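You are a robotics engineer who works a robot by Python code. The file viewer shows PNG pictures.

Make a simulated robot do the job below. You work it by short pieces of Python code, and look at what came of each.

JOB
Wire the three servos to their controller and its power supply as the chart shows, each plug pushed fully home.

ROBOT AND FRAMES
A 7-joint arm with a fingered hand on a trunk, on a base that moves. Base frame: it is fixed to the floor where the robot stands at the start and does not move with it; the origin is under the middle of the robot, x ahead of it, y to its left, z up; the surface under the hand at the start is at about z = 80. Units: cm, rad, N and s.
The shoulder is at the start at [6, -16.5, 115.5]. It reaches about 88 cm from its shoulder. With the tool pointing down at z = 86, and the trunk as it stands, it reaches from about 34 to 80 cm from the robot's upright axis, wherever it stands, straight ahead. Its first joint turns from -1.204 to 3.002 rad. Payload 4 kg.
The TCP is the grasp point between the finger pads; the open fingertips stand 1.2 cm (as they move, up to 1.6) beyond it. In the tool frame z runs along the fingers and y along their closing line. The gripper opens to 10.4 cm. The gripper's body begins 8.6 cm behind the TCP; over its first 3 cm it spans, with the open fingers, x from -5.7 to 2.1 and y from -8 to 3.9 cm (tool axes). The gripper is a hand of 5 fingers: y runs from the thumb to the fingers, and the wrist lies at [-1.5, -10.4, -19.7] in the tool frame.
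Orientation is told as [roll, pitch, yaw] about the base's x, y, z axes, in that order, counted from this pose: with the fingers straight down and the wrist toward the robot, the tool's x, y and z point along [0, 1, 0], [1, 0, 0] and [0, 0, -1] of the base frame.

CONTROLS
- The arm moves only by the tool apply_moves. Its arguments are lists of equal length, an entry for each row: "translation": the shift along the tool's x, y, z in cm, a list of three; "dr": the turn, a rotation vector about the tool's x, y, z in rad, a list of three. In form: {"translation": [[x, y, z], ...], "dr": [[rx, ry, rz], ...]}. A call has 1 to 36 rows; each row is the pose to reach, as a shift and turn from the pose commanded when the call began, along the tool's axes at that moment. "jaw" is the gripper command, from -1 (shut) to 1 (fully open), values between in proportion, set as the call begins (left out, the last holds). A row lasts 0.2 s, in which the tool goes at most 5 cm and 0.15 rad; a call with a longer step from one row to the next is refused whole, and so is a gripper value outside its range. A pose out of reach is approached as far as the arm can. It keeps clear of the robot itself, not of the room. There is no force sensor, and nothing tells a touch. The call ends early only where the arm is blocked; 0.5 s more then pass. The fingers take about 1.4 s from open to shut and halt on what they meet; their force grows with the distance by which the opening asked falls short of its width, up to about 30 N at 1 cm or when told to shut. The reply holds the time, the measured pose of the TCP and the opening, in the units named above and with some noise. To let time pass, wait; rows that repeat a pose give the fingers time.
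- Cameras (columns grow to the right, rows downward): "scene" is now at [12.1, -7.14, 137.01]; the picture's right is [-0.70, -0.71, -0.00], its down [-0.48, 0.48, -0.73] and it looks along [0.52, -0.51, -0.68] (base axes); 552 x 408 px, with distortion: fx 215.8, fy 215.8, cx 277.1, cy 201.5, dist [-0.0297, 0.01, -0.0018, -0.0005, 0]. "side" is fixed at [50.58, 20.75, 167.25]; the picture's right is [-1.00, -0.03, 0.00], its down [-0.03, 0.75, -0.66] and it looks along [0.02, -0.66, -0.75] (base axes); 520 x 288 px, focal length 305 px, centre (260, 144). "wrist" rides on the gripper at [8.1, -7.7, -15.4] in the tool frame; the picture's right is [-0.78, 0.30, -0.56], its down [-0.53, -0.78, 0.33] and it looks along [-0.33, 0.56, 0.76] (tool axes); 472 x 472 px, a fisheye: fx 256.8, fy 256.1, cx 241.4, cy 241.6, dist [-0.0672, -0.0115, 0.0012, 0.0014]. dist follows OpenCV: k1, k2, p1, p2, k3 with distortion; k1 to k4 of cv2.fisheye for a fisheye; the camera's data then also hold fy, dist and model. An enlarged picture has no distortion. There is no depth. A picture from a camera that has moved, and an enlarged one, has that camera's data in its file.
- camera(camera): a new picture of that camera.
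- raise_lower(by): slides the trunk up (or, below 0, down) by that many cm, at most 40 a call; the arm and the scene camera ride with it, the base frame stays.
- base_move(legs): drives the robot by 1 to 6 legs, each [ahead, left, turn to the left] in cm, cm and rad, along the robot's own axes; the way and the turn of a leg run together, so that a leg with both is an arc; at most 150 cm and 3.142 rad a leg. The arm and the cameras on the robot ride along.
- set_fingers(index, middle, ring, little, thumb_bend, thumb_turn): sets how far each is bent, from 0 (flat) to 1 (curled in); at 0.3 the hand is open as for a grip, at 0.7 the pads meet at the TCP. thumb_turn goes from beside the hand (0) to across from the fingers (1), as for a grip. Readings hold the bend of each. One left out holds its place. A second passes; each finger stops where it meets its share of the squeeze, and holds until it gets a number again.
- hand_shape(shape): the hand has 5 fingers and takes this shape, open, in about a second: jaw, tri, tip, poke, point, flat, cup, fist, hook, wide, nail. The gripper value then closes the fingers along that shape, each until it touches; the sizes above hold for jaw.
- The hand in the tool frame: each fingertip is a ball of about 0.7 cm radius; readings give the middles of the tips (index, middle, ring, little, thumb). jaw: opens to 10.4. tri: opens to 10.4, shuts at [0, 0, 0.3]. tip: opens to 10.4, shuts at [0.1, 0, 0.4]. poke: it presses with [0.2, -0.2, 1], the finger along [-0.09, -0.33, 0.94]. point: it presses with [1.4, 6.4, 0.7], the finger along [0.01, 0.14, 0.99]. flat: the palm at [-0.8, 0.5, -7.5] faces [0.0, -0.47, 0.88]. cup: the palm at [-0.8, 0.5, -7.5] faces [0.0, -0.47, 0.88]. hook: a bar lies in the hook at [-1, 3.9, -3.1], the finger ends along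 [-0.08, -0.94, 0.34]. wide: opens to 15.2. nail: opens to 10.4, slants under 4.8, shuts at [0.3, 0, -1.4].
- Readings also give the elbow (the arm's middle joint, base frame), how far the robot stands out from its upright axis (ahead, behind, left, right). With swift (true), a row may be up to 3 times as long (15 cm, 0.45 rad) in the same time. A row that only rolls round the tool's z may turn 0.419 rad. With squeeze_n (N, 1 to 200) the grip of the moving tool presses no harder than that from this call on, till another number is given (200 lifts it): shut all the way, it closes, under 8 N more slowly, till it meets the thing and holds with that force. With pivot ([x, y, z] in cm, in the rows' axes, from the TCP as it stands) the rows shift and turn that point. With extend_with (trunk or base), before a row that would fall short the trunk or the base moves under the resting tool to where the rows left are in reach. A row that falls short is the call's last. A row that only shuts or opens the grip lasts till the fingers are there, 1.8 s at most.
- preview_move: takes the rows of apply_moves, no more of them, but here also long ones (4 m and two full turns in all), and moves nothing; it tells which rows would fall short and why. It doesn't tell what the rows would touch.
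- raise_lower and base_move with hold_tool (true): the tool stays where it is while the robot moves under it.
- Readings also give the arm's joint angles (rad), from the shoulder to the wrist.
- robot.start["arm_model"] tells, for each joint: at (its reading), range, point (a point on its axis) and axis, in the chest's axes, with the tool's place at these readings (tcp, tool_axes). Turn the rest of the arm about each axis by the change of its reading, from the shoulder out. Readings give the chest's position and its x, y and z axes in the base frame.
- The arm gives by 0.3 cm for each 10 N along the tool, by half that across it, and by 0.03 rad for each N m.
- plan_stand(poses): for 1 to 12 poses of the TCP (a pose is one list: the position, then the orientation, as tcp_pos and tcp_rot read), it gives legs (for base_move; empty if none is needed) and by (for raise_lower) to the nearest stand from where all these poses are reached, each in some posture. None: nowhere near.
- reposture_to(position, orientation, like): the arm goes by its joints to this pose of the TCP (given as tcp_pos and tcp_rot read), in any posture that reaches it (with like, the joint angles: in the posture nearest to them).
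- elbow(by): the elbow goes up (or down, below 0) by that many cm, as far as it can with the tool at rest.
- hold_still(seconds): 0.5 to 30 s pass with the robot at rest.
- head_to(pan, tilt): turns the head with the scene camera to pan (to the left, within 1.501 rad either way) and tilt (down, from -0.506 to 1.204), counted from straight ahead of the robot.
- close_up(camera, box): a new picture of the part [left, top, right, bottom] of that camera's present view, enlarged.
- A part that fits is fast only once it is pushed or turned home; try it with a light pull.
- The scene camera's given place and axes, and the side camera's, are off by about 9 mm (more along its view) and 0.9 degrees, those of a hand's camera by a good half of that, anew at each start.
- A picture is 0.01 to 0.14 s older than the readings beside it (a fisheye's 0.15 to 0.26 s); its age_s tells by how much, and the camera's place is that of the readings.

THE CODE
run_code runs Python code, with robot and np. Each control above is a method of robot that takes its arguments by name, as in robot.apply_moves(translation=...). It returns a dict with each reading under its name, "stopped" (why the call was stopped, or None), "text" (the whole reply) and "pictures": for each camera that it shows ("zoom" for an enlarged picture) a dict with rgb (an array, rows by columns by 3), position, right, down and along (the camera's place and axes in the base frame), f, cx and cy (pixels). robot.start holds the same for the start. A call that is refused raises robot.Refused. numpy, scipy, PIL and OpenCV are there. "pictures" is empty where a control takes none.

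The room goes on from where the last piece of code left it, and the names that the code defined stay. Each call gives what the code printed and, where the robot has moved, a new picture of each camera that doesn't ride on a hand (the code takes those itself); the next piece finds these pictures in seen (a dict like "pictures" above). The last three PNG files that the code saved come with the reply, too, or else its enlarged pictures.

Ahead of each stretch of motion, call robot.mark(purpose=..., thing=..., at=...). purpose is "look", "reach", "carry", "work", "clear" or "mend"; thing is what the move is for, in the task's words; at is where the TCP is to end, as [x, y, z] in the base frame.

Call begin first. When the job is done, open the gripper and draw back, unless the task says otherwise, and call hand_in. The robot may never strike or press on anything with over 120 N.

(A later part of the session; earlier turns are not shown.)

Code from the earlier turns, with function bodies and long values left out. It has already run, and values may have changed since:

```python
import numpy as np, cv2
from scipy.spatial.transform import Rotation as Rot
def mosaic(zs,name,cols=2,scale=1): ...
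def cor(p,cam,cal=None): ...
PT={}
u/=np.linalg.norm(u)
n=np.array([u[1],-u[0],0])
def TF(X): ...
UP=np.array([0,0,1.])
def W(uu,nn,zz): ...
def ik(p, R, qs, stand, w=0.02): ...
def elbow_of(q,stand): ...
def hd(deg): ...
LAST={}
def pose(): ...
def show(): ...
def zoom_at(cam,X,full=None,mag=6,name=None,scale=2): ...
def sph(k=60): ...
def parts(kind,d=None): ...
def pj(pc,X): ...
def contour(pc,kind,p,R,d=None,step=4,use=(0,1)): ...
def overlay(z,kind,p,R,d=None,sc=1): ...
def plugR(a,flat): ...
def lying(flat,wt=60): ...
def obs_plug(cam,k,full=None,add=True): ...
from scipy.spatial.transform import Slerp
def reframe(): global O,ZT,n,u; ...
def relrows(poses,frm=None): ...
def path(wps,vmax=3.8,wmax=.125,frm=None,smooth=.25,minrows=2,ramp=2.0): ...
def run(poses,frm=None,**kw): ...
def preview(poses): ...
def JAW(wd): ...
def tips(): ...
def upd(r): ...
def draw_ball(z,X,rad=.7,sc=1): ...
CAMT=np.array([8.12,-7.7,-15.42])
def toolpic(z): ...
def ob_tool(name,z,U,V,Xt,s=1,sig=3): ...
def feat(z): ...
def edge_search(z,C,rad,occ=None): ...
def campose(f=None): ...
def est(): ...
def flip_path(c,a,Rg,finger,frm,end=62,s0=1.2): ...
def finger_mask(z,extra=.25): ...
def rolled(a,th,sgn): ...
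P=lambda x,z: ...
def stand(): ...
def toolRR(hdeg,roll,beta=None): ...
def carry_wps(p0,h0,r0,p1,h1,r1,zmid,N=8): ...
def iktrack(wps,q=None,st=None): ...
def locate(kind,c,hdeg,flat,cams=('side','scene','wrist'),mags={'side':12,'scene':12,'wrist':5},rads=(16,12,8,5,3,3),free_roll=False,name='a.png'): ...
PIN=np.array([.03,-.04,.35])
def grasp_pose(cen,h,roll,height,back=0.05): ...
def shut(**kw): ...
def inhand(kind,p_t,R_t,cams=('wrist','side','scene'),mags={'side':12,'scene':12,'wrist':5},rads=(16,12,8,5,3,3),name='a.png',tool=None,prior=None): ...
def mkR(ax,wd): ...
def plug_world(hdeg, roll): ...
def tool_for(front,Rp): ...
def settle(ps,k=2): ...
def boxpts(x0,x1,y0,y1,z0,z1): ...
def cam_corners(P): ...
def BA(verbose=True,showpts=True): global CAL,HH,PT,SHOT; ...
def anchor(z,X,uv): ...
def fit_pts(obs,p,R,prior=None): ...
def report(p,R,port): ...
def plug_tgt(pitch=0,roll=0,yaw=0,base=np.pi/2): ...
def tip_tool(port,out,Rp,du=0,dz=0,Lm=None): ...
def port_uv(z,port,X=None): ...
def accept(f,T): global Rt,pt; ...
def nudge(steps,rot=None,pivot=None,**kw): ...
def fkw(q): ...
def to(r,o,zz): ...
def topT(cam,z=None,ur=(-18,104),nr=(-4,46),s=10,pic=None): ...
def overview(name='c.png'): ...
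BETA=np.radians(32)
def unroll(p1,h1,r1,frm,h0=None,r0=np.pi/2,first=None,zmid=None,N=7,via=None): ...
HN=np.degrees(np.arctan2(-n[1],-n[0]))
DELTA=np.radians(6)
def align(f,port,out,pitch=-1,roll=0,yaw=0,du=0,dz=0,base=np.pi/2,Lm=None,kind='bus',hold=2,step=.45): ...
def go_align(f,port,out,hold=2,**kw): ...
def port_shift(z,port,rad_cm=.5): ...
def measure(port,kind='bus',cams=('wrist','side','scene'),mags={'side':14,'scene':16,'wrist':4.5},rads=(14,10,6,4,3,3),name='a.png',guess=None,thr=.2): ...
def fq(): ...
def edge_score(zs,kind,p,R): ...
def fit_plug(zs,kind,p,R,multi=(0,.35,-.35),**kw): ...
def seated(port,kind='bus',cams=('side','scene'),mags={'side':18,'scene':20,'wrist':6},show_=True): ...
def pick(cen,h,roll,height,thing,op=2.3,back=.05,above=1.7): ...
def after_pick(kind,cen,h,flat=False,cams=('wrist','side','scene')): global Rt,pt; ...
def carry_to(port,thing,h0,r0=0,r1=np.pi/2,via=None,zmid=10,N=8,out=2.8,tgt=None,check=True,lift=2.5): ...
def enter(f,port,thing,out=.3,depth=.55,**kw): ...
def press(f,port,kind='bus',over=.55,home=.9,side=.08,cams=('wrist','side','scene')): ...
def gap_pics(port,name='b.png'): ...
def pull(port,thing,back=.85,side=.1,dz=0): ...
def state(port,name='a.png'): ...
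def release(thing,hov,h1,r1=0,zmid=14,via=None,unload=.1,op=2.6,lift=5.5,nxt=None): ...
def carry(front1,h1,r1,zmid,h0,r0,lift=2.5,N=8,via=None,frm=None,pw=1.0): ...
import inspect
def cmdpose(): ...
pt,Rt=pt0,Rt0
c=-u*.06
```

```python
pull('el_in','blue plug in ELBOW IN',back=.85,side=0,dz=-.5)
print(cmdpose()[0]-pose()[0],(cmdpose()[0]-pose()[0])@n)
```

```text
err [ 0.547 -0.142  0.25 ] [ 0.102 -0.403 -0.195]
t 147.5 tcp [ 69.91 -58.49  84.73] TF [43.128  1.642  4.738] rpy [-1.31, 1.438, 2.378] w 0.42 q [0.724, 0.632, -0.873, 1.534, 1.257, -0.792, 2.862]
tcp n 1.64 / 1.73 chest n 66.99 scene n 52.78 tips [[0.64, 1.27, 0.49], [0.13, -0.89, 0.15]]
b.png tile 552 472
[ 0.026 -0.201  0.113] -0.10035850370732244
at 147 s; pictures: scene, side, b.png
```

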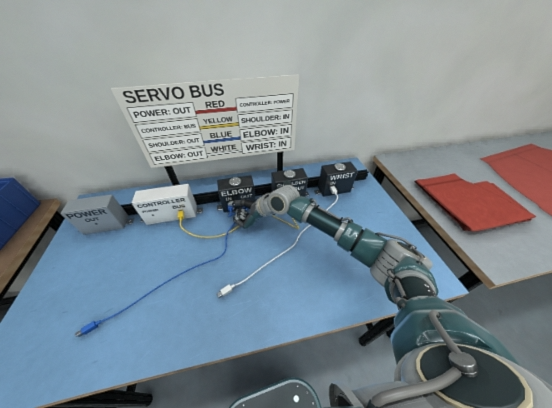

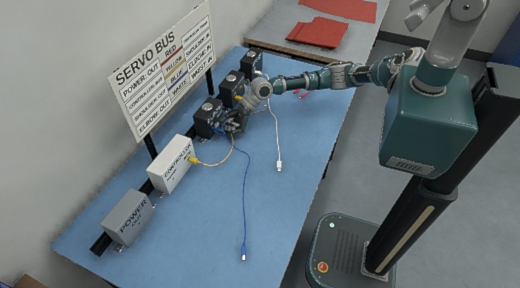

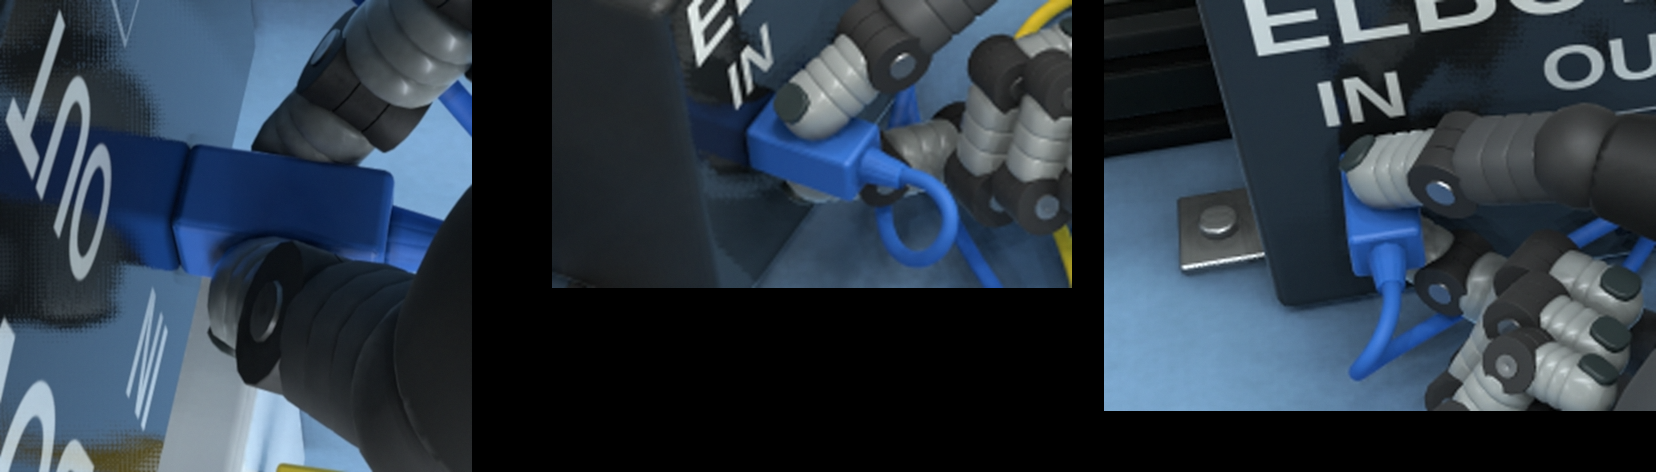

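```python
for fl in (True,False):
    cen,h,f=locate('bus',W(39.2,28.3,.7),90,fl,cams=('side','scene'),free_roll=True,name='a.png' if fl else 'b.png',mags={'side':16,'scene':16})
overview()
```

```text
centre [ 46.388 -44.645  81.534] TF [39.224 28.656  1.542] heading 89.4 pitch -9.7 roll 1.5 rms 0.66 153
a.png tile 552 411
centre [ 46.366 -44.766  81.084] TF [39.344 28.63   1.092] heading 89.9 pitch -4.2 roll 74.5 rms 0.54 207
b.png tile 552 411
c.png tile 1220 500
at 147 s; pictures: a.png, b.png, c.png
```

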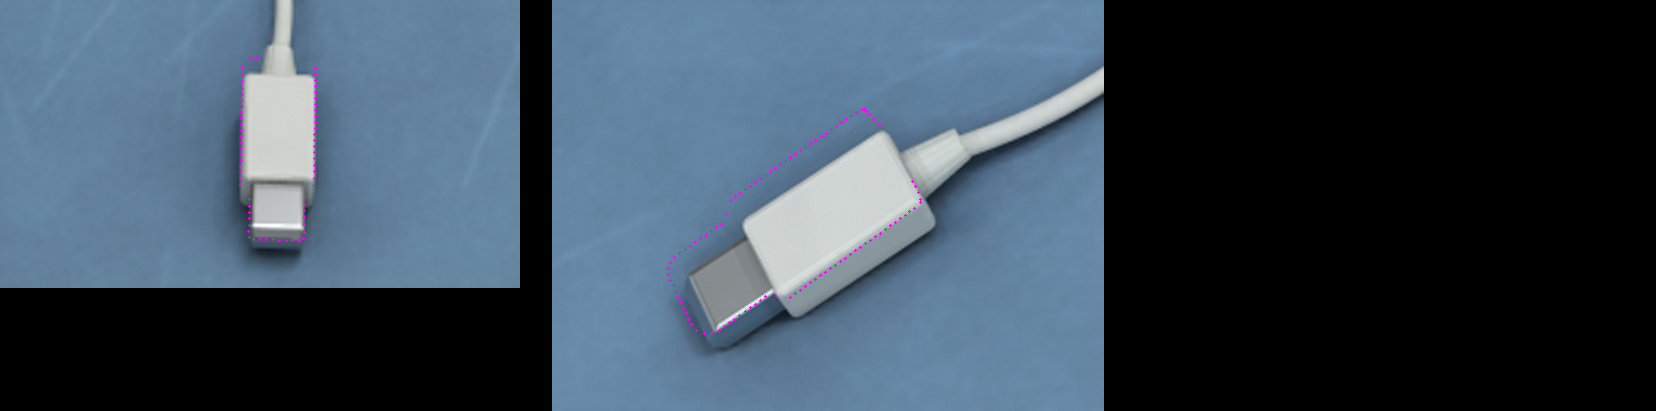

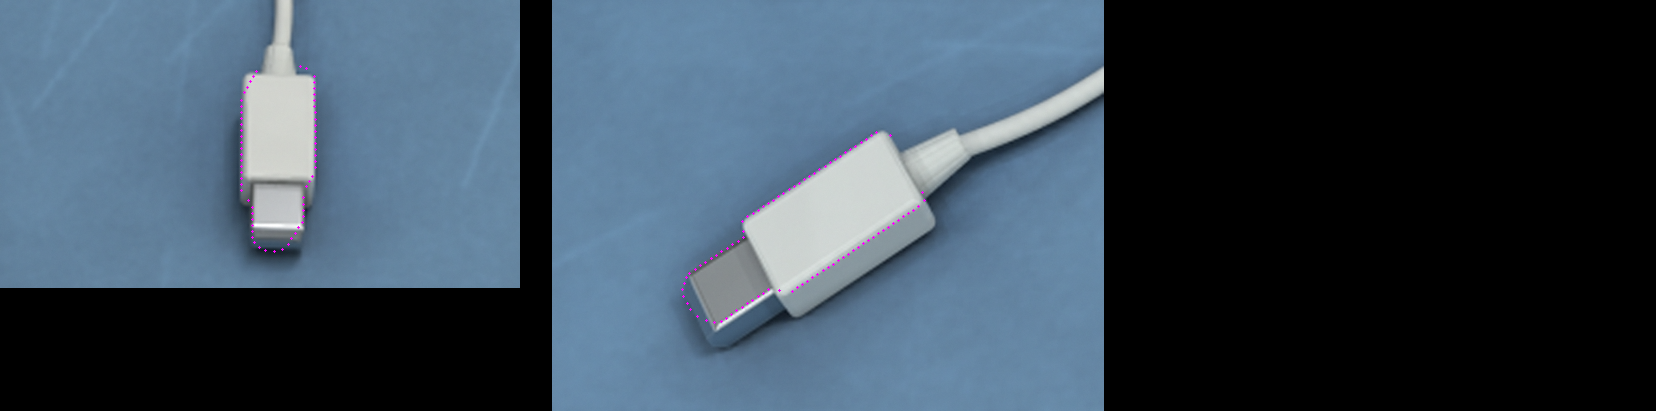

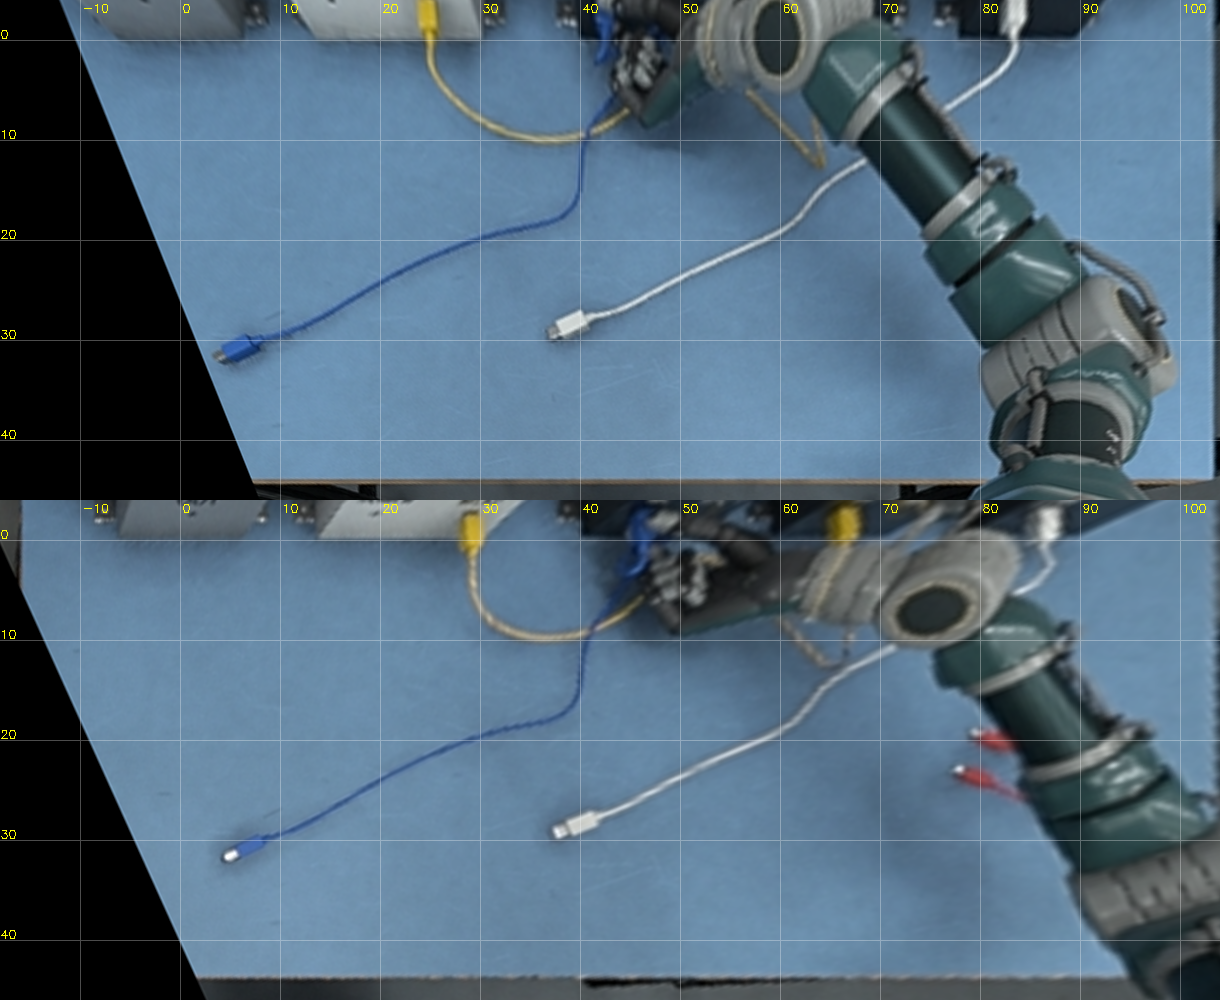

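```python
cenw,hw,f=locate('bus',W(39.8,28.9,.62),90,True,cams=('side','scene'),mags={'side':16,'scene':16},rads=(10,8,5,3,3))
g=grasp_pose(cenw,hw,0,.95,.05)
st=None
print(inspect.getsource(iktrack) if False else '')
p,R=pose()
hov=g[0]+UP*3.5
wps=unroll(hov,hw,0,(p,R),first=[n*.8+u*1.7,n*1.8+u*2.9+UP*1.3,n*3+u*3+UP*5.5],zmid=ZT+13)
pt_,Rt_=pt.copy(),Rt.copy()
pt=np.array([1.25,-.1,1.25]); Rt=toolRR(0,0).T@plugR(hd(0),True)
tg=tool_for(PT['el_out']+n*0,plugR(hd(HN),True))
mid=[(g[0]*(1-t)+tg[0]*t+UP*6*np.sin(np.pi*t),toolRR(hw+(HN-hw)*t,0)) for t in (.2,.4,.6,.8)]
print(robot.preview_move(**relrows(wps+[g]+mid+[tg]))['text'])
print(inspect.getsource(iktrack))
```

```text
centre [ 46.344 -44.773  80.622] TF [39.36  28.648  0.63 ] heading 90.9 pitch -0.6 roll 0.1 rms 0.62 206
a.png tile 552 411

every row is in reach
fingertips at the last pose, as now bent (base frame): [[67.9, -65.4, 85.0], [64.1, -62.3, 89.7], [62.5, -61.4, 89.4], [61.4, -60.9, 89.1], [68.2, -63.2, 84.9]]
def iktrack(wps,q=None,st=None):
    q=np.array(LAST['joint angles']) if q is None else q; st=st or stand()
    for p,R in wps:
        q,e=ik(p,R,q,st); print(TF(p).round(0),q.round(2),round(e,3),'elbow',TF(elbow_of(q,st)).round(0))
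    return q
at 147 s; pictures: scene, side, a.png
```

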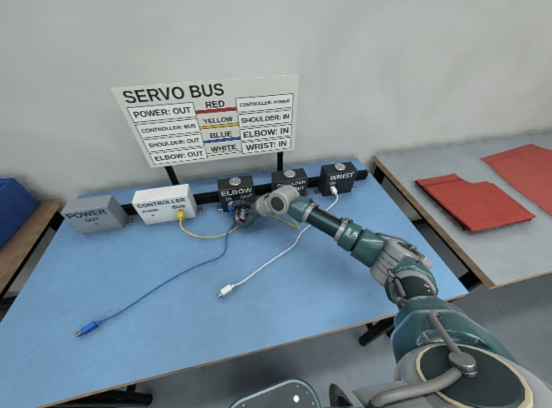

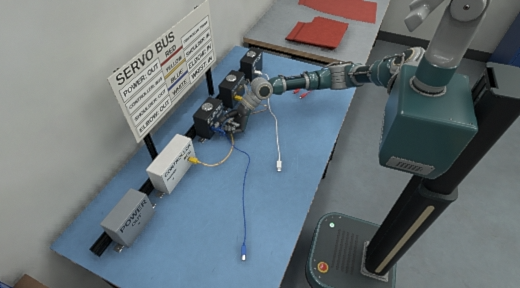

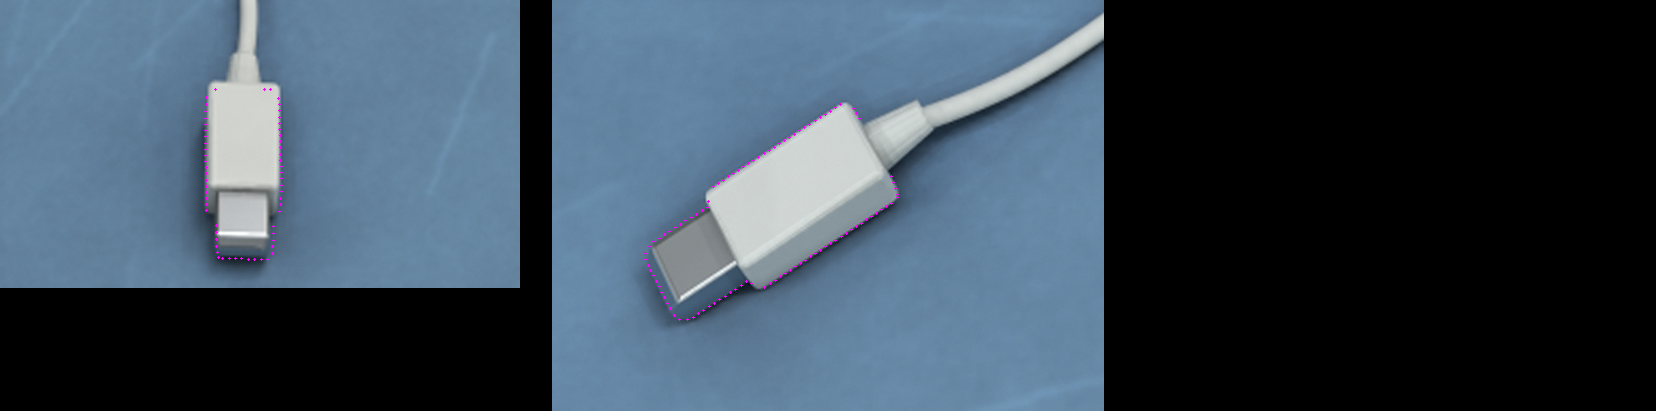

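```python
q=iktrack(wps+[g]+mid+[tg])
print('cam at insertion',TF(tg[0]+tg[1]@CAMT))
pt,Rt=pt_,Rt_
```

```text
[45.  2.  5.] [ 0.7   0.68 -0.85  1.56  1.3  -0.78  2.83] 0.0 elbow [80. 39. 16.]
[46.  3.  6.] [ 0.68  0.73 -0.84  1.62  1.31 -0.8   2.85] 0.0 elbow [81. 40. 16.]
[46.  5. 10.] [ 0.7   0.77 -0.79  1.73  1.29 -0.87  2.95] 0.0 elbow [82. 40. 17.]
[45.  8. 12.] [ 0.83  0.79 -0.84  1.74  1.42 -1.12  2.66] 0.0 elbow [82. 38. 20.]
[44. 11. 13.] [ 0.94  0.78 -0.9   1.77  1.43 -1.3   2.42] 0.0 elbow [82. 37. 22.]
[43. 15. 13.] [ 1.01  0.77 -0.97  1.85  1.37 -1.4   2.2 ] 0.0 elbow [82. 36. 23.]
[42. 18. 12.] [ 1.04  0.77 -1.04  1.98  1.25 -1.4   1.99] 0.0 elbow [82. 35. 24.]
[41. 22. 11.] [ 1.01  0.8  -1.12  2.12  1.08 -1.32  1.78] 0.0 elbow [82. 36. 23.]
[41. 25.  8.] [ 0.93  0.85 -1.2   2.24  0.86 -1.13  1.56] 0.0 elbow [84. 38. 22.]
[40. 29.  5.] [ 0.82  0.92 -1.3   2.29  0.65 -0.83  1.31] 0.0 elbow [86. 41. 21.]
[40. 29.  1.] [ 0.75  0.9  -1.33  2.22  0.57 -0.77  1.31] 0.0 elbow [85. 42. 20.]
[41. 23.  6.] [ 0.73  0.86 -1.18  2.29  0.4  -1.1   1.67] 0.0 elbow [84. 41. 19.]
[43. 18.  8.] [ 0.77  0.73 -1.1   2.25  0.3  -1.47  1.92] 0.0 elbow [81. 39. 17.]
[45. 12.  9.] [ 0.82  0.56 -1.07  2.09  0.19 -1.75  2.12] 0.0 elbow [76. 36. 16.]
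[47.  7.  8.] [ 0.86  0.4  -1.05  1.8   0.09 -1.93  2.3 ] 0.0 elbow [71. 34. 16.]
[49.  2.  5.] [ 0.8   0.11 -0.79  1.37 -0.24 -1.96  2.32] 0.001 elbow [61. 34. 13.]
cam at insertion [41.214  3.006 22.329]
at 147 s; pictures: none, as the robot has not moved
```

```python
def stT(uu,nn,hh=-.3,z=115.7):
    c=W(uu,nn,0); return (c[0],c[1],hh,z)
def track(wps,q,st):
    out=[]
    for p,R in wps:
        q,e=ik(p,R,q,st); out.append((q,e,TF(elbow_of(q,st))))
    return out
q0=np.array(LAST['joint angles'])
for st_,nm in [(stand(),'here'),(stT(45.5,67.5,z=125.7),'+10'),(stT(45.5,67.5,z=130.7),'+15'),(stT(32,67.5),'u32'),(stT(32,67.5,z=123),'u32+7')]:
    o=track(wps+[g]+mid+[tg],q0,st_)
    print(nm,'grasp',o[10][0].round(2),round(o[10][1],3),o[10][2].round(0),'ins',o[-1][0].round(2),round(o[-1][1],3),o[-1][2].round(0))
for b in (32,38,44):
    R_=toolRR(HN,0,np.radians(b)); o=track([(tg[0],R_)],track(wps+[g]+mid,q0,stand())[-1][0],stand()); print(b,o[-1][0].round(2),o[-1][2].round(0))
print(BETA,PIN)
```

```text
here grasp [ 1.13  0.07 -2.52  1.56  2.81  1.51  1.67] 0.007 [72. 29. 43.] ins [ 1.08  0.16 -2.52  0.99  2.81  1.37  2.95] 1.089 [75. 29. 41.]
+10 grasp [ 0.83  0.02 -2.5   1.31  2.64  1.55  1.73] 0.0 [71. 28. 44.] ins [-0.45 -0.35 -0.21  0.78  2.55  1.96  0.85] 0.496 [60. 49. 14.]
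+15 grasp [ 0.7  -0.02 -2.5   1.16  2.56  1.56  1.8 ] 0.0 [70. 28. 45.] ins [-0.41 -0.35 -0.26  0.62  2.56  1.96  0.95] 0.422 [60. 47. 19.]
u32 grasp [-0.05  0.94 -1.12  1.54  1.1   0.47  2.64] 0.0 [79. 50. 28.] ins [-0.23 -0.35  0.2   0.99 -0.32 -0.69  2.95] 0.537 [47. 42.  7.]
u32+7 grasp [-0.19  0.83 -1.13  1.38  0.99  0.57  2.61] 0.0 [78. 50. 32.] ins [-0.32 -0.35  0.26  0.89 -0.21 -0.48  2.95] 0.592 [48. 45. 13.]
32 [ 1.08  0.16 -2.52  0.99  2.81  1.37  2.95] [75. 29. 41.]
38 [-0.49 -0.35 -0.19  1.03  2.49  1.96  0.76] [61. 49.  3.]
44 [-0.49 -0.35 -0.21  1.02  2.44  1.96  0.84] [61. 50.  3.]
0.5585053606381855 [ 0.03 -0.04  0.35]
at 147 s; pictures: none, as the robot has not moved
```

```python
q0=np.array(robot.start['arm_model']['at'])
qn=np.array(LAST['joint angles'])
for st_,nm in [(stand(),'here'),(stT(45.5,67.5,z=125.7),'+10'),(stT(45.5,67.5,z=130.7),'+15'),(stT(32,67.5),'u32'),(stT(32,67.5,z=123),'u32+7')]:
    o=track(wps+[g]+mid+[tg],qn,st_)
    print(nm,'grasp',o[10][0].round(2),round(o[10][1],3),o[10][2].round(0),'ins',o[-1][0].round(2),round(o[-1][1],3),o[-1][2].round(0))
for b in (32,38,44):
    R_=toolRR(HN,0,np.radians(b)); o=track([(tg[0],R_)],track(wps+[g]+mid,qn,stand())[-1][0],stand()); print(b,o[-1][0].round(2),o[-1][2].round(0))
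```

```text
here grasp [ 0.75  0.9  -1.33  2.22  0.57 -0.77  1.31] 0.0 [85. 42. 20.] ins [ 0.8   0.11 -0.79  1.37 -0.24 -1.96  2.32] 0.001 [61. 34. 13.]
+10 grasp [ 0.63  0.83 -1.42  1.97  0.39 -0.55  1.32] 0.0 [83. 44. 26.] ins [ 0.75  0.11 -0.91  1.14 -0.19 -1.74  2.5 ] 0.0 [61. 36. 22.]
+15 grasp [ 0.56  0.77 -1.42  1.83  0.33 -0.45  1.31] 0.0 [82. 44. 29.] ins [ 0.69  0.03 -0.83  0.99 -0.31 -1.6   2.51] 0.0 [59. 38. 25.]
u32 grasp [ 0.41  1.28 -0.96  2.21  1.08 -0.5   0.74] 0.0 [79. 52. 26.] ins [ 0.75  0.45 -0.76  1.55 -0.05 -1.86  2.28] 0.0 [59. 37. 14.]
u32+7 grasp [ 0.36  1.18 -1.06  2.04  1.01 -0.38  0.67] 0.0 [78. 52. 30.] ins [ 0.57  0.31 -0.59  1.42 -0.28 -1.68  2.22] 0.0 [55. 40. 17.]
32 [ 0.8   0.11 -0.79  1.37 -0.24 -1.96  2.32] [61. 34. 13.]
38 [ 0.89  0.23 -1.04  1.42 -0.05 -1.95  2.57] [65. 33. 15.]
44 [ 0.86  0.24 -1.07  1.45 -0.13 -1.91  2.64] [66. 33. 15.]
at 147 s; pictures: none, as the robot has not moved
```

```python
ptb,Rtb=np.array([1.25,-.15,1.33]),mkR([.842,0,.54],[.54,.07,-.84])
def tf_(front,Rp,pt_=ptb,Rt_=Rtb): R=Rp@Rt_.T; return front-R@pt_,R
gb=grasp_pose(W(6.4,30.8,.8),94.5,-DELTA,.95)
so=tf_(PT['sh_out'],plug_tgt())
def lerp(a,b,N=6,up=8):
    sl=Slerp([0,1],Rot.from_matrix([a[1],b[1]])); return [(a[0]*(1-t)+b[0]*t+UP*up*np.sin(np.pi*t),sl(t).as_matrix()) for t in np.linspace(0,1,N+1)[1:]]
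gr=grasp_pose(W(80,21,.7),45,0,.95)
for dz in (0,7,10):
    st_=stT(45.5,67.5,z=115.7+dz); o=track(wps+[g]+mid+[tg],qn,st_); q=o[-1][0]; print(dz,'el_out',q.round(2),o[-1][2].round(0))
    for nm,a,b in [('b2',tg,gb),('sh_out',gb,so),('red',so,gr)]:
        o=track(lerp(a,b),q,st_); q=o[-1][0]; print('   ',nm,q.round(2),round(max(x[1] for x in o),3),o[-1][2].round(0),'min elbow',min(x[2][2] for x in o).round(0))
```

```text
0 el_out [ 0.96  0.22 -1.07  1.35  0.08 -1.96  2.53] [64. 32. 17.]
    b2 [ 1.07 -0.07 -1.69  1.57  0.31 -0.9   1.78] 0.001 [54. 31. 19.] min elbow 19.0
    sh_out [ 0.76  1.05 -0.95  1.28  2.03 -0.81  1.96] 0.001 [89. 44. 23.] min elbow 19.0
    red [ 0.97  1.69 -1.64  1.94  0.47 -0.17  1.82] 0.005 [95. 59. 37.] min elbow 27.0
7 el_out [ 0.8   0.14 -0.95  1.22 -0.12 -1.81  2.5 ] [62. 35. 20.]
    b2 [ 0.84 -0.08 -1.62  1.41  0.17 -0.79  1.65] 0.0 [54. 36. 20.] min elbow 19.0
    sh_out [ 0.61  0.9  -0.79  1.11  1.97 -0.84  1.81] 0.001 [86. 44. 25.] min elbow 20.0
    red [-0.65  1.33  0.    1.8   0.68 -0.2   1.39] 0.002 [94. 61. 35.] min elbow 29.0
10 el_out [ 0.75  0.11 -0.91  1.14 -0.19 -1.74  2.5 ] [61. 36. 22.]
    b2 [ 0.79 -0.09 -1.63  1.33  0.11 -0.72  1.65] 0.0 [54. 37. 22.] min elbow 21.0
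    sh_out [ 0.6   0.85 -0.79  1.02  2.   -0.83  1.72] 0.001 [84. 44. 27.] min elbow 22.0
    red [-0.47  1.29 -0.21  1.72  0.59 -0.16  1.44] 0.002 [94. 60. 36.] min elbow 31.0
at 147 s; pictures: none, as the robot has not moved
```

```python
release('blue plug; on to the white plug',g[0]+UP*3.2,hw,0,zmid=12,unload=.1,op=2.7)
print('elbow',TF(LAST['elbow']))
cenw2,hw2,f=locate('bus',cenw,hw,True,cams=('side','wrist'),mags={'side':14,'wrist':5},rads=(12,8,5,3,3))
zs=[zoom_at('side',PT['el_in']+n*2,mag=10),zoom_at('scene',PT['el_in']+n*2+u*3,mag=8)]; mosaic(zs,'b.png',2)
```

```text
26 every row is in reach
fingertips at the last pose, as now bent (base frame): [[47.7, -44.3, 84.3], [46.3, -48.9, 89.0], [46.1, -50.8, 88.7], [46.0, -52.0, 88.5], [45.6, -44.9, 84.2]]
err [ 0.102 -0.086  0.017] [-0.195 -0.404 -0.149]
t 153.2 tcp [ 46.49 -45.12  84.44] TF [39.625 28.382  4.448] rpy [0.555, -0.007, 0.013] w 2.8 q [0.834, 0.911, -1.332, 2.286, 0.614, -0.836, 1.339]
elbow [85.738 40.942 21.058]
centre [ 46.334 -44.768  80.539] TF [39.358 28.659  0.546] heading 90.7 pitch -0.4 roll 0.1 rms 0.63 131
a.png tile 520 472
b.png tile 552 411
at 153 s; pictures: scene, side, a.png, b.png
```

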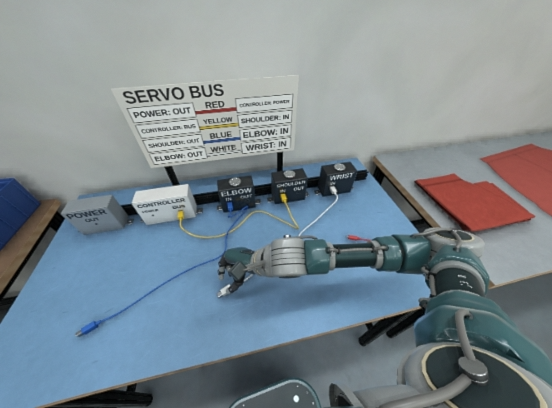

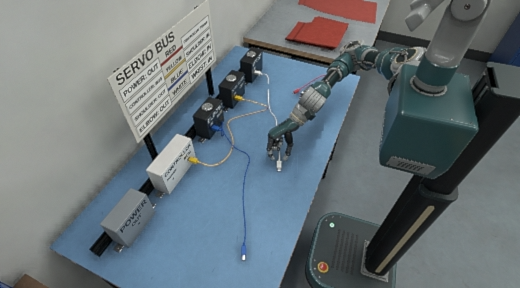

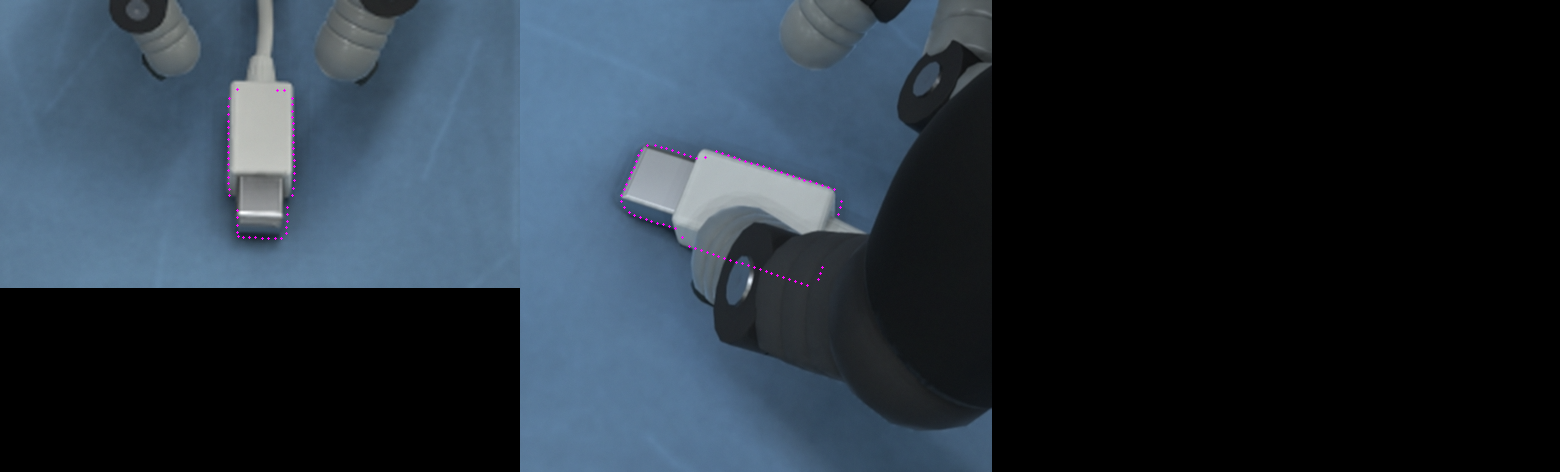

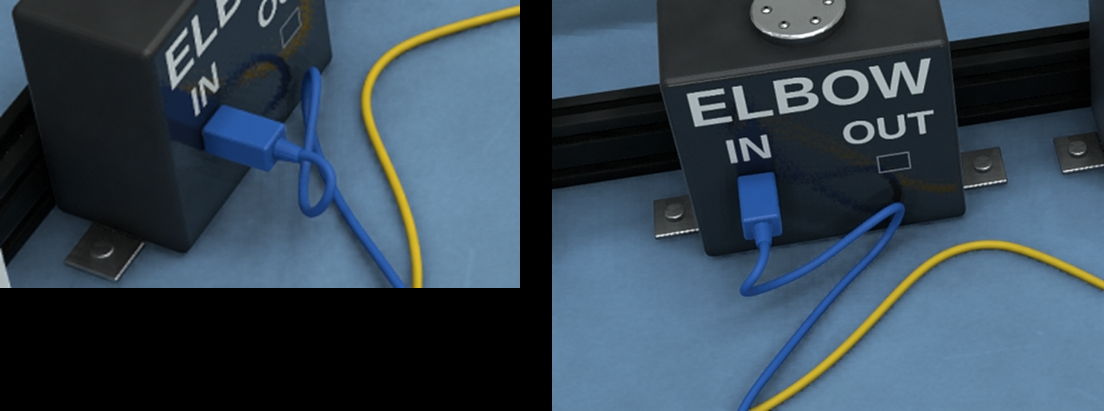

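```python
cenw=(cenw+cenw2)/2; hw=90.8
g=grasp_pose(cenw,hw,0,.98,.05); frm=est()
robot.mark(purpose='reach',thing='white plug',at=[float(v) for v in g[0]])
run(path([(g[0]+UP*1.5,g[1]),(g[0]+UP*.4,g[1])],frm=frm,vmax=2.2,wmax=.1,smooth=.15)+[g,g],frm=frm)
print('tips-centre',(tips()[[0,4]]-cenw)@plugR(hd(hw),True),cmdpose()[0]-pose()[0])
shut(squeeze_n=11)
f=after_pick('bus',cenw,hw,flat=True,cams=('wrist','side'))
```

```text
reading vs camera pose [-0.008 -0.009  0.01 ] [0.028 0.005 0.046]
err [0.187 0.071 0.047] [ 0.142  0.059 -0.113]
t 154.4 tcp [ 46.57 -44.96  81.3 ] TF [39.447 28.368  1.308] rpy [0.561, 0.001, 0.012] w 2.8 q [0.77, 0.894, -1.347, 2.225, 0.557, -0.775, 1.326]
tips-centre [[-0.055 -2.398  0.417]
 [-0.046  1.971  0.552]] [-0.221 -0.053 -0.168]
t 155.9 tcp [ 46.49 -45.15  81.28] TF [39.653 28.37   1.288] rpy [0.561, 0.001, 0.012] w 1.53 q [0.77, 0.894, -1.349, 2.224, 0.555, -0.775, 1.326]
[[0.12, 1.28, 0.48], [-0.95, -0.4, -5.24], [-2.47, -0.76, -6.05], [-3.58, -0.66, -6.69], [0.06, -1.36, 0.18]] [0.65, 0.96, 0.98, 1.0, 0.64, 1.0]
('wrist', 'side') front [ 46.411 -43.416  80.445] TF [38.078 29.1    0.453] in tool [0.993 0.036 1.551] axis [ 0.844 -0.068  0.532] wide [-0.046 -0.997 -0.054] rms 0.75 102 sd [0.007 0.007 0.016] [0.506 1.284 0.288]
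   heading 94.6 pitch -0.1 roll 1.4
a.png tile 520 472
tips in plug [[-1.465 -1.229  0.52 ]
 [-1.497  1.423  0.68 ]]
at 156 s; pictures: scene, side, a.png
```

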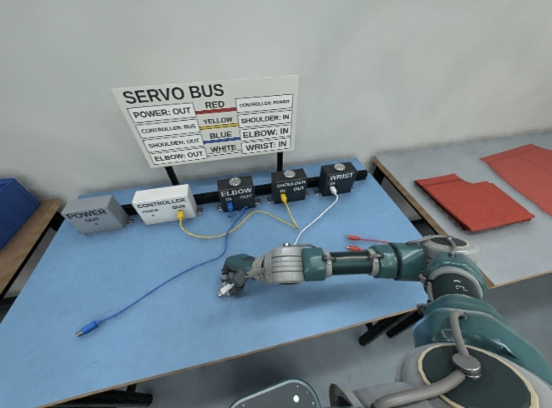

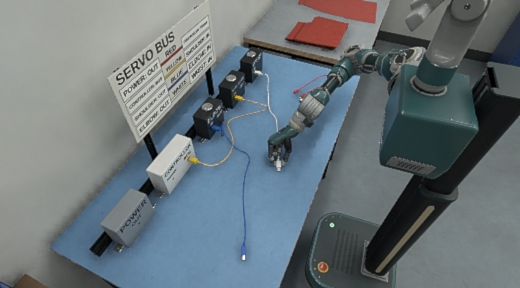

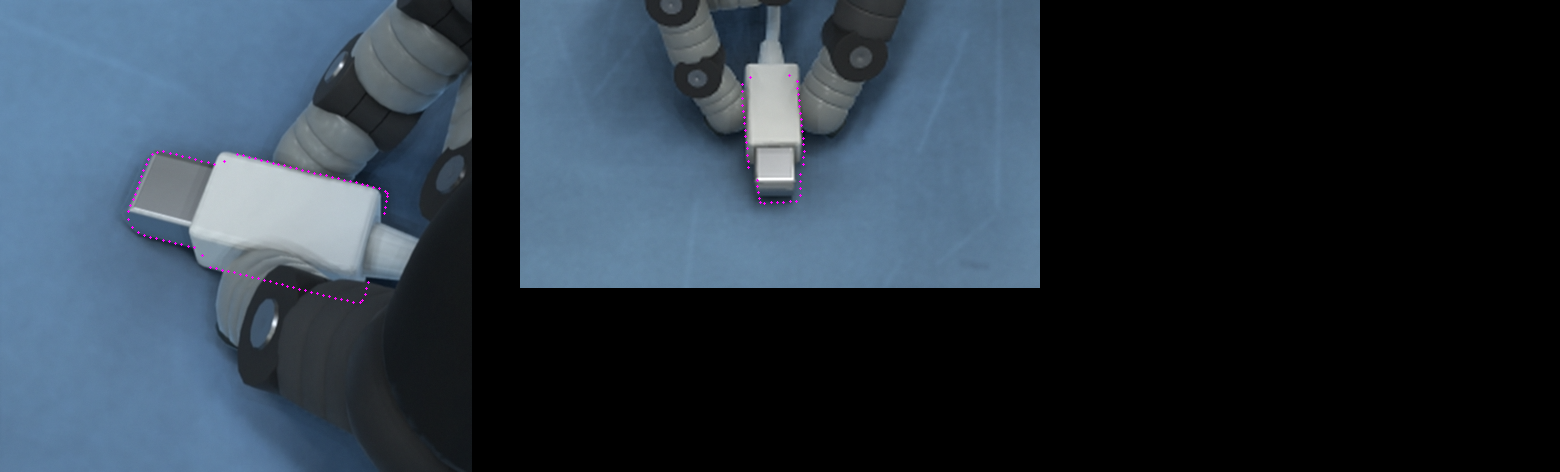

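```python
pt=np.array([1.08,.02,1.43]); B2=-np.pi/2
robot.mark(purpose='carry',thing='white plug to ELBOW OUT',at=[float(v) for v in tool_for(PT['el_out']+n*2.8+UP*.3,plug_tgt(0,0,0,B2))[0]])
upd(robot.raise_lower(by=8)); show(); print(LAST['fingertips'],LAST['chest position'])
frm=est()
wps=carry(PT['el_out']+n*6.5+UP*1.8,HN,B2,ZT+8.6,94.6,B2,frm=frm,N=8,lift=0)[1:]+[tool_for(PT['el_out']+n*2.8+UP*.3,plug_tgt(0,0,0,B2))]
ps=path(wps,frm=frm,vmax=3.4,wmax=.13); r=robot.preview_move(**relrows(ps,frm)); print(len(ps),r['text'])
assert 'every row is in reach' in r['text'] and abs(LAST['fingertips'][0][0]-LAST['fingertips'][4][0])<.6
run(settle(ps),frm=frm); print(LAST['fingertips'],'elbow',TF(LAST['elbow']))
f,za,T=measure('el_out',cams=('wrist','side'))
```

```text
t 157.5 tcp [ 46.46 -45.09  89.13] TF [39.609 28.421  9.138] rpy [0.561, 0.001, 0.012] w 1.41 q [0.78, 0.895, -1.363, 2.225, 0.55, -0.771, 1.339]
[[0.12, 1.28, 0.48], [-0.91, -0.33, -5.73], [-2.46, -0.65, -6.4], [-3.65, -0.63, -6.82], [0.09, -1.41, 0.3]] [8.52, -36.28, 123.65]
reading vs camera pose [-0.068  0.042  0.038] [-0.034  0.052 -0.062]
19 every row is in reach
fingertips at the last pose, as now bent (base frame): [[64.9, -63.9, 85.2], [61.9, -60.5, 89.8], [60.5, -59.5, 89.5], [59.5, -59.0, 89.4], [66.0, -61.4, 85.3]]
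err [-0.037 -0.055  0.006] [-0.124 -0.025  0.088]
t 161.9 tcp [ 65.16 -62.6   85.48] TF [48.731  4.482  5.488] rpy [0.565, -0.023, -2.026] w 1.19 q [0.681, 0.077, -0.84, 1.299, -0.319, -1.916, 2.463]
[[0.03, 1.42, 0.39], [-0.91, -0.33, -5.73], [-2.47, -0.52, -6.32], [-3.63, -0.66, -7.03], [0.11, -1.37, 0.3]] elbow [60.523 37.387 18.318]
   wrist shift cm [-0.029  0.029] 0.84
   side shift cm [-0.011 -0.016] 0.66
tip vs port: right 0.25 out 1.50 up 0.35 | yaw(left+) -5.7 pitch(up+) -7.1 roll(right side up+) 1.2
  rms 0.5 94 moved in hand [ 0.103  0.114 -0.106]
a.png tile 520 472
at 162 s; pictures: scene, side
```

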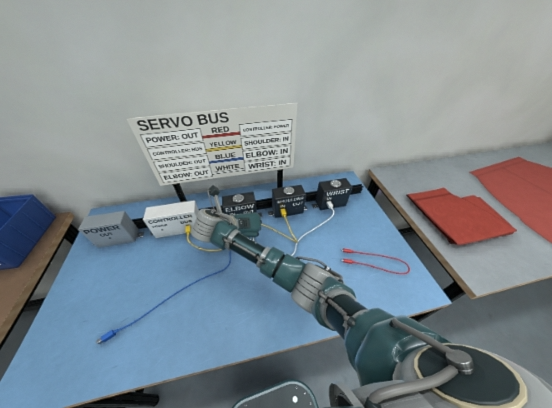

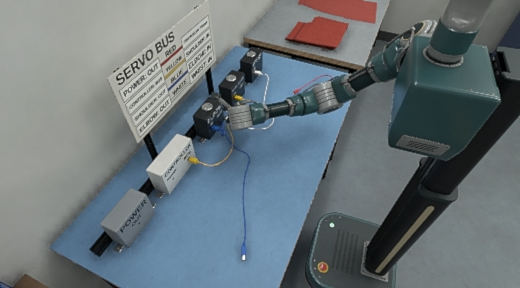

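```python
f,za,T=measure('el_out',cams=('wrist','side'),name='b.png',guess=(f['p'],f['R']))
print(f.get('sd'), T[1].T@f['R'])
```

```text
wrist shift cm [-0.025  0.035] 0.86
   side shift cm [-0.011 -0.013] 0.66
tip vs port: right 0.24 out 1.50 up 0.37 | yaw(left+) -5.5 pitch(up+) -6.6 roll(right side up+) 0.8
  rms 0.48 97 moved in hand [ 0.103  0.112 -0.115]
b.png tile 520 472
[0.005 0.017 0.03  0.017 0.018 0.009] [[ 0.776  0.029  0.63 ]
 [ 0.026 -1.     0.013]
 [ 0.63   0.006 -0.777]]
at 162 s; pictures: none, as the robot has not moved
```

```python
src=inspect.getsource(measure).replace("mosaic(ims,name,3,1 if len(ims)>2 else 1.6)","mosaic(ims,name,len(ims),1 if len(ims)>2 else 1.5)"); exec(src)
f,za,T=measure('el_out',cams=('wrist','side'),name='a.png',guess=(f['p'],f['R']))
```

```text
wrist shift cm [-0.024  0.035] 0.86
   side shift cm [-0.011 -0.013] 0.66
tip vs port: right 0.25 out 1.50 up 0.36 | yaw(left+) -5.6 pitch(up+) -6.9 roll(right side up+) 0.7
  rms 0.5 97 moved in hand [ 0.104  0.111 -0.115]
a.png tile 520 472
at 162 s; pictures: a.png
```

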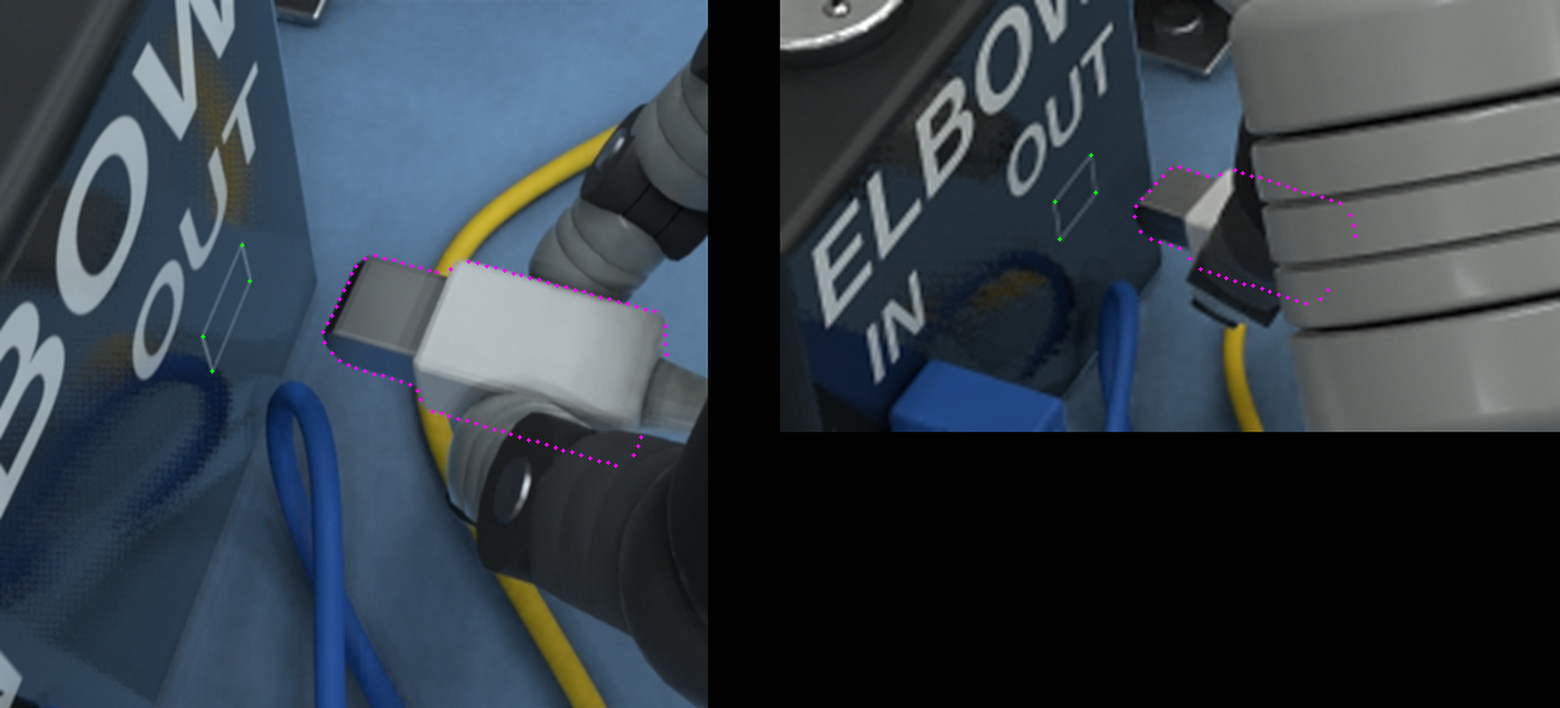

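```python
def ray(z,px):
    pc=cor(z,z['cam']); d=np.array(pc['along'])+np.array(pc['right'])*(px[0]-pc['cx'])/pc['f']+np.array(pc['down'])*(px[1]-pc['cy'])/pc['f']; return np.array(pc['position']),d/np.linalg.norm(d)
def tri2(rs):
    A=sum(np.eye(3)-np.outer(d,d) for o,d in rs); b=sum((np.eye(3)-np.outer(d,d))@o for o,d in rs); X=np.linalg.solve(A,b); return X,[np.linalg.norm(np.cross(X-o,d)) for o,d in rs]
X,e=tri2([ray(za[0],np.array([295,392])/1.5),ray(za[1],np.array([1121-780,289])/1.5)]); print(TF(X),e)
print([np.round([d@u,d@n,d[2]],2) for o,d in [ray(za[0],np.array([370,320])/1.5),ray(za[1],np.array([1170-780,200])/1.5)]])
z2=zoom_at('scene',PT['el_out']+n*3,mag=9,name='b.png',scale=1.5)
```

```text
[48.778  0.757  2.483] [np.float64(0.01778402592640595), np.float64(0.017784025926403563)]
[array([ 0.42, -0.18, -0.89]), array([ 0.6 , -0.4 , -0.69])]
at 162 s; pictures: b.png
```

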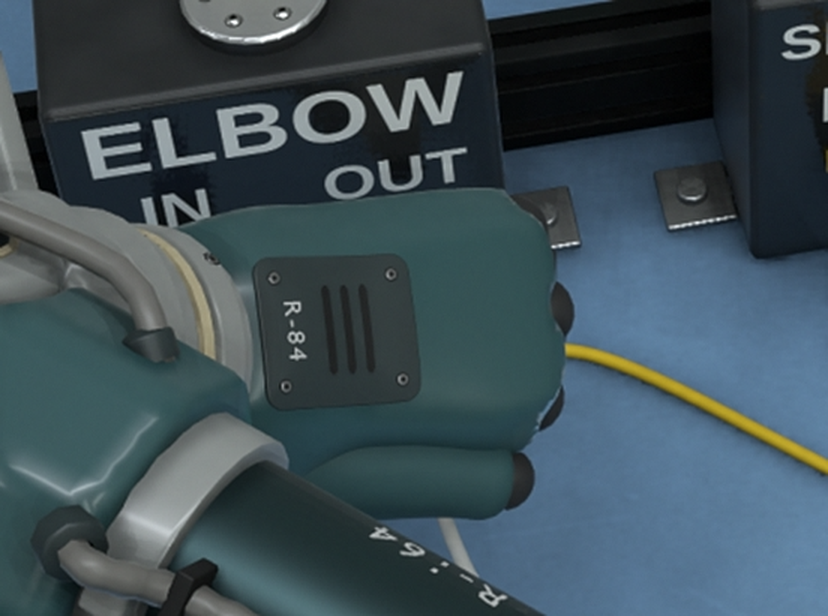

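```python
accept(f,T)
robot.mark(purpose='carry',thing='white plug to ELBOW OUT',at=[float(v) for v in tip_tool('el_out',.3,plug_tgt(-1,0,0,B2))[0]])
go_align(f,'el_out',.3,pitch=-1,roll=0,yaw=0,base=B2)
print(LAST['fingertips'],'elbow',TF(LAST['elbow']))
f,za,T=measure('el_out',cams=('wrist','side'),mags={'side':20,'wrist':5}); accept(f,T)
```

```text
correction [-0.25 -0.36] [-1.83  -5.631  5.551]
err [ 0.122 -0.082 -0.06 ] [-0.178  0.12   0.108]
t 163.2 tcp [ 66.32 -63.16  84.75] TF [48.81   3.196  4.758] rpy [0.667, -0.017, -1.929] w 1.22 q [0.642, 0.129, -0.876, 1.347, -0.358, -1.785, 2.491]
[[0.03, 1.42, 0.39], [-0.91, -0.33, -5.73], [-2.51, -0.4, -6.4], [-3.67, -0.58, -6.96], [0.11, -1.37, 0.3]] elbow [62.596 38.387 17.148]
   wrist shift cm [-0.002  0.098] 0.76
   side shift cm [-0.02  -0.004] 0.48
tip vs port: right -0.02 out 0.26 up -0.03 | yaw(left+) -0.2 pitch(up+) -0.9 roll(right side up+) -0.4
  rms 0.43 121 moved in hand [ 0.012 -0.005 -0.051]
a.png tile 520 472
at 163 s; pictures: scene, side, a.png
```

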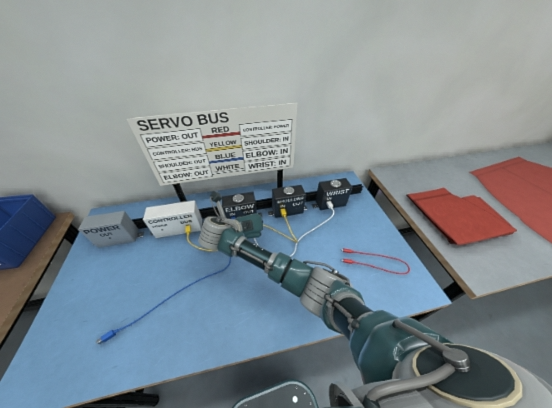

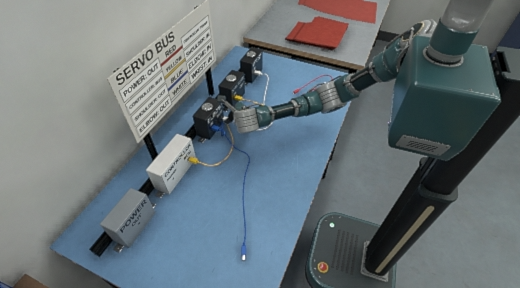

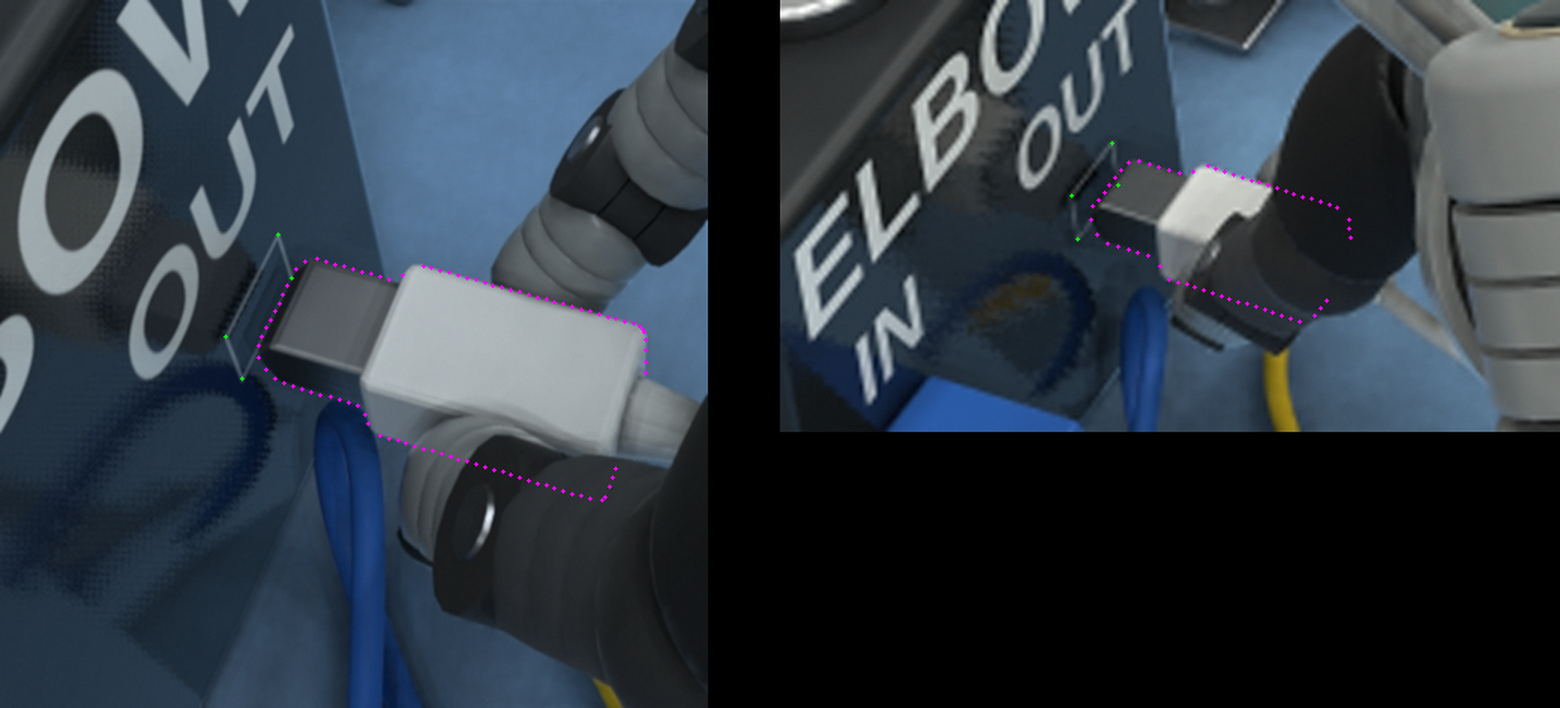

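```python
p,R=pose()
robot.mark(purpose='work',thing='white plug into ELBOW OUT',at=[float(v) for v in p-n*1.55])
c=u*.02+UP*.03
nudge([c-n*.25,c-n*.5,c-n*.75,c-n*.92,c-n*.92,c-n*.92]); print(fq())
def state2(port,name='a.png',guess=None):
    return measure(port,cams=('wrist','side'),mags={'side':20,'wrist':5},guess=guess,name=name)[0]
f=state2('el_out')
```

```text
err [-0.084  0.127  0.03 ] [-0.033  0.074 -0.287]
t 164.7 tcp [ 67.08 -63.4   84.81] TF [48.744  2.402  4.818] rpy [0.666, -0.018, -1.934] w 1.33 q [0.66, 0.117, -0.869, 1.306, -0.354, -1.766, 2.487]
tcp n 2.40 / 2.45 chest n 66.88 scene n 52.82 tips [[0.04, 1.28, 0.38], [0.0, -1.13, 0.11]]
   wrist shift cm [-0.05   0.058] 0.26
   side shift cm [-0.021  0.013] 0.27
tip vs port: right 0.08 out -0.36 up -0.20 | yaw(left+) -4.8 pitch(up+) -10.9 roll(right side up+) 1.0
  rms 0.61 90 moved in hand [-0.156  0.003 -0.14 ]
a.png tile 520 472
at 165 s; pictures: scene, side, a.png
```

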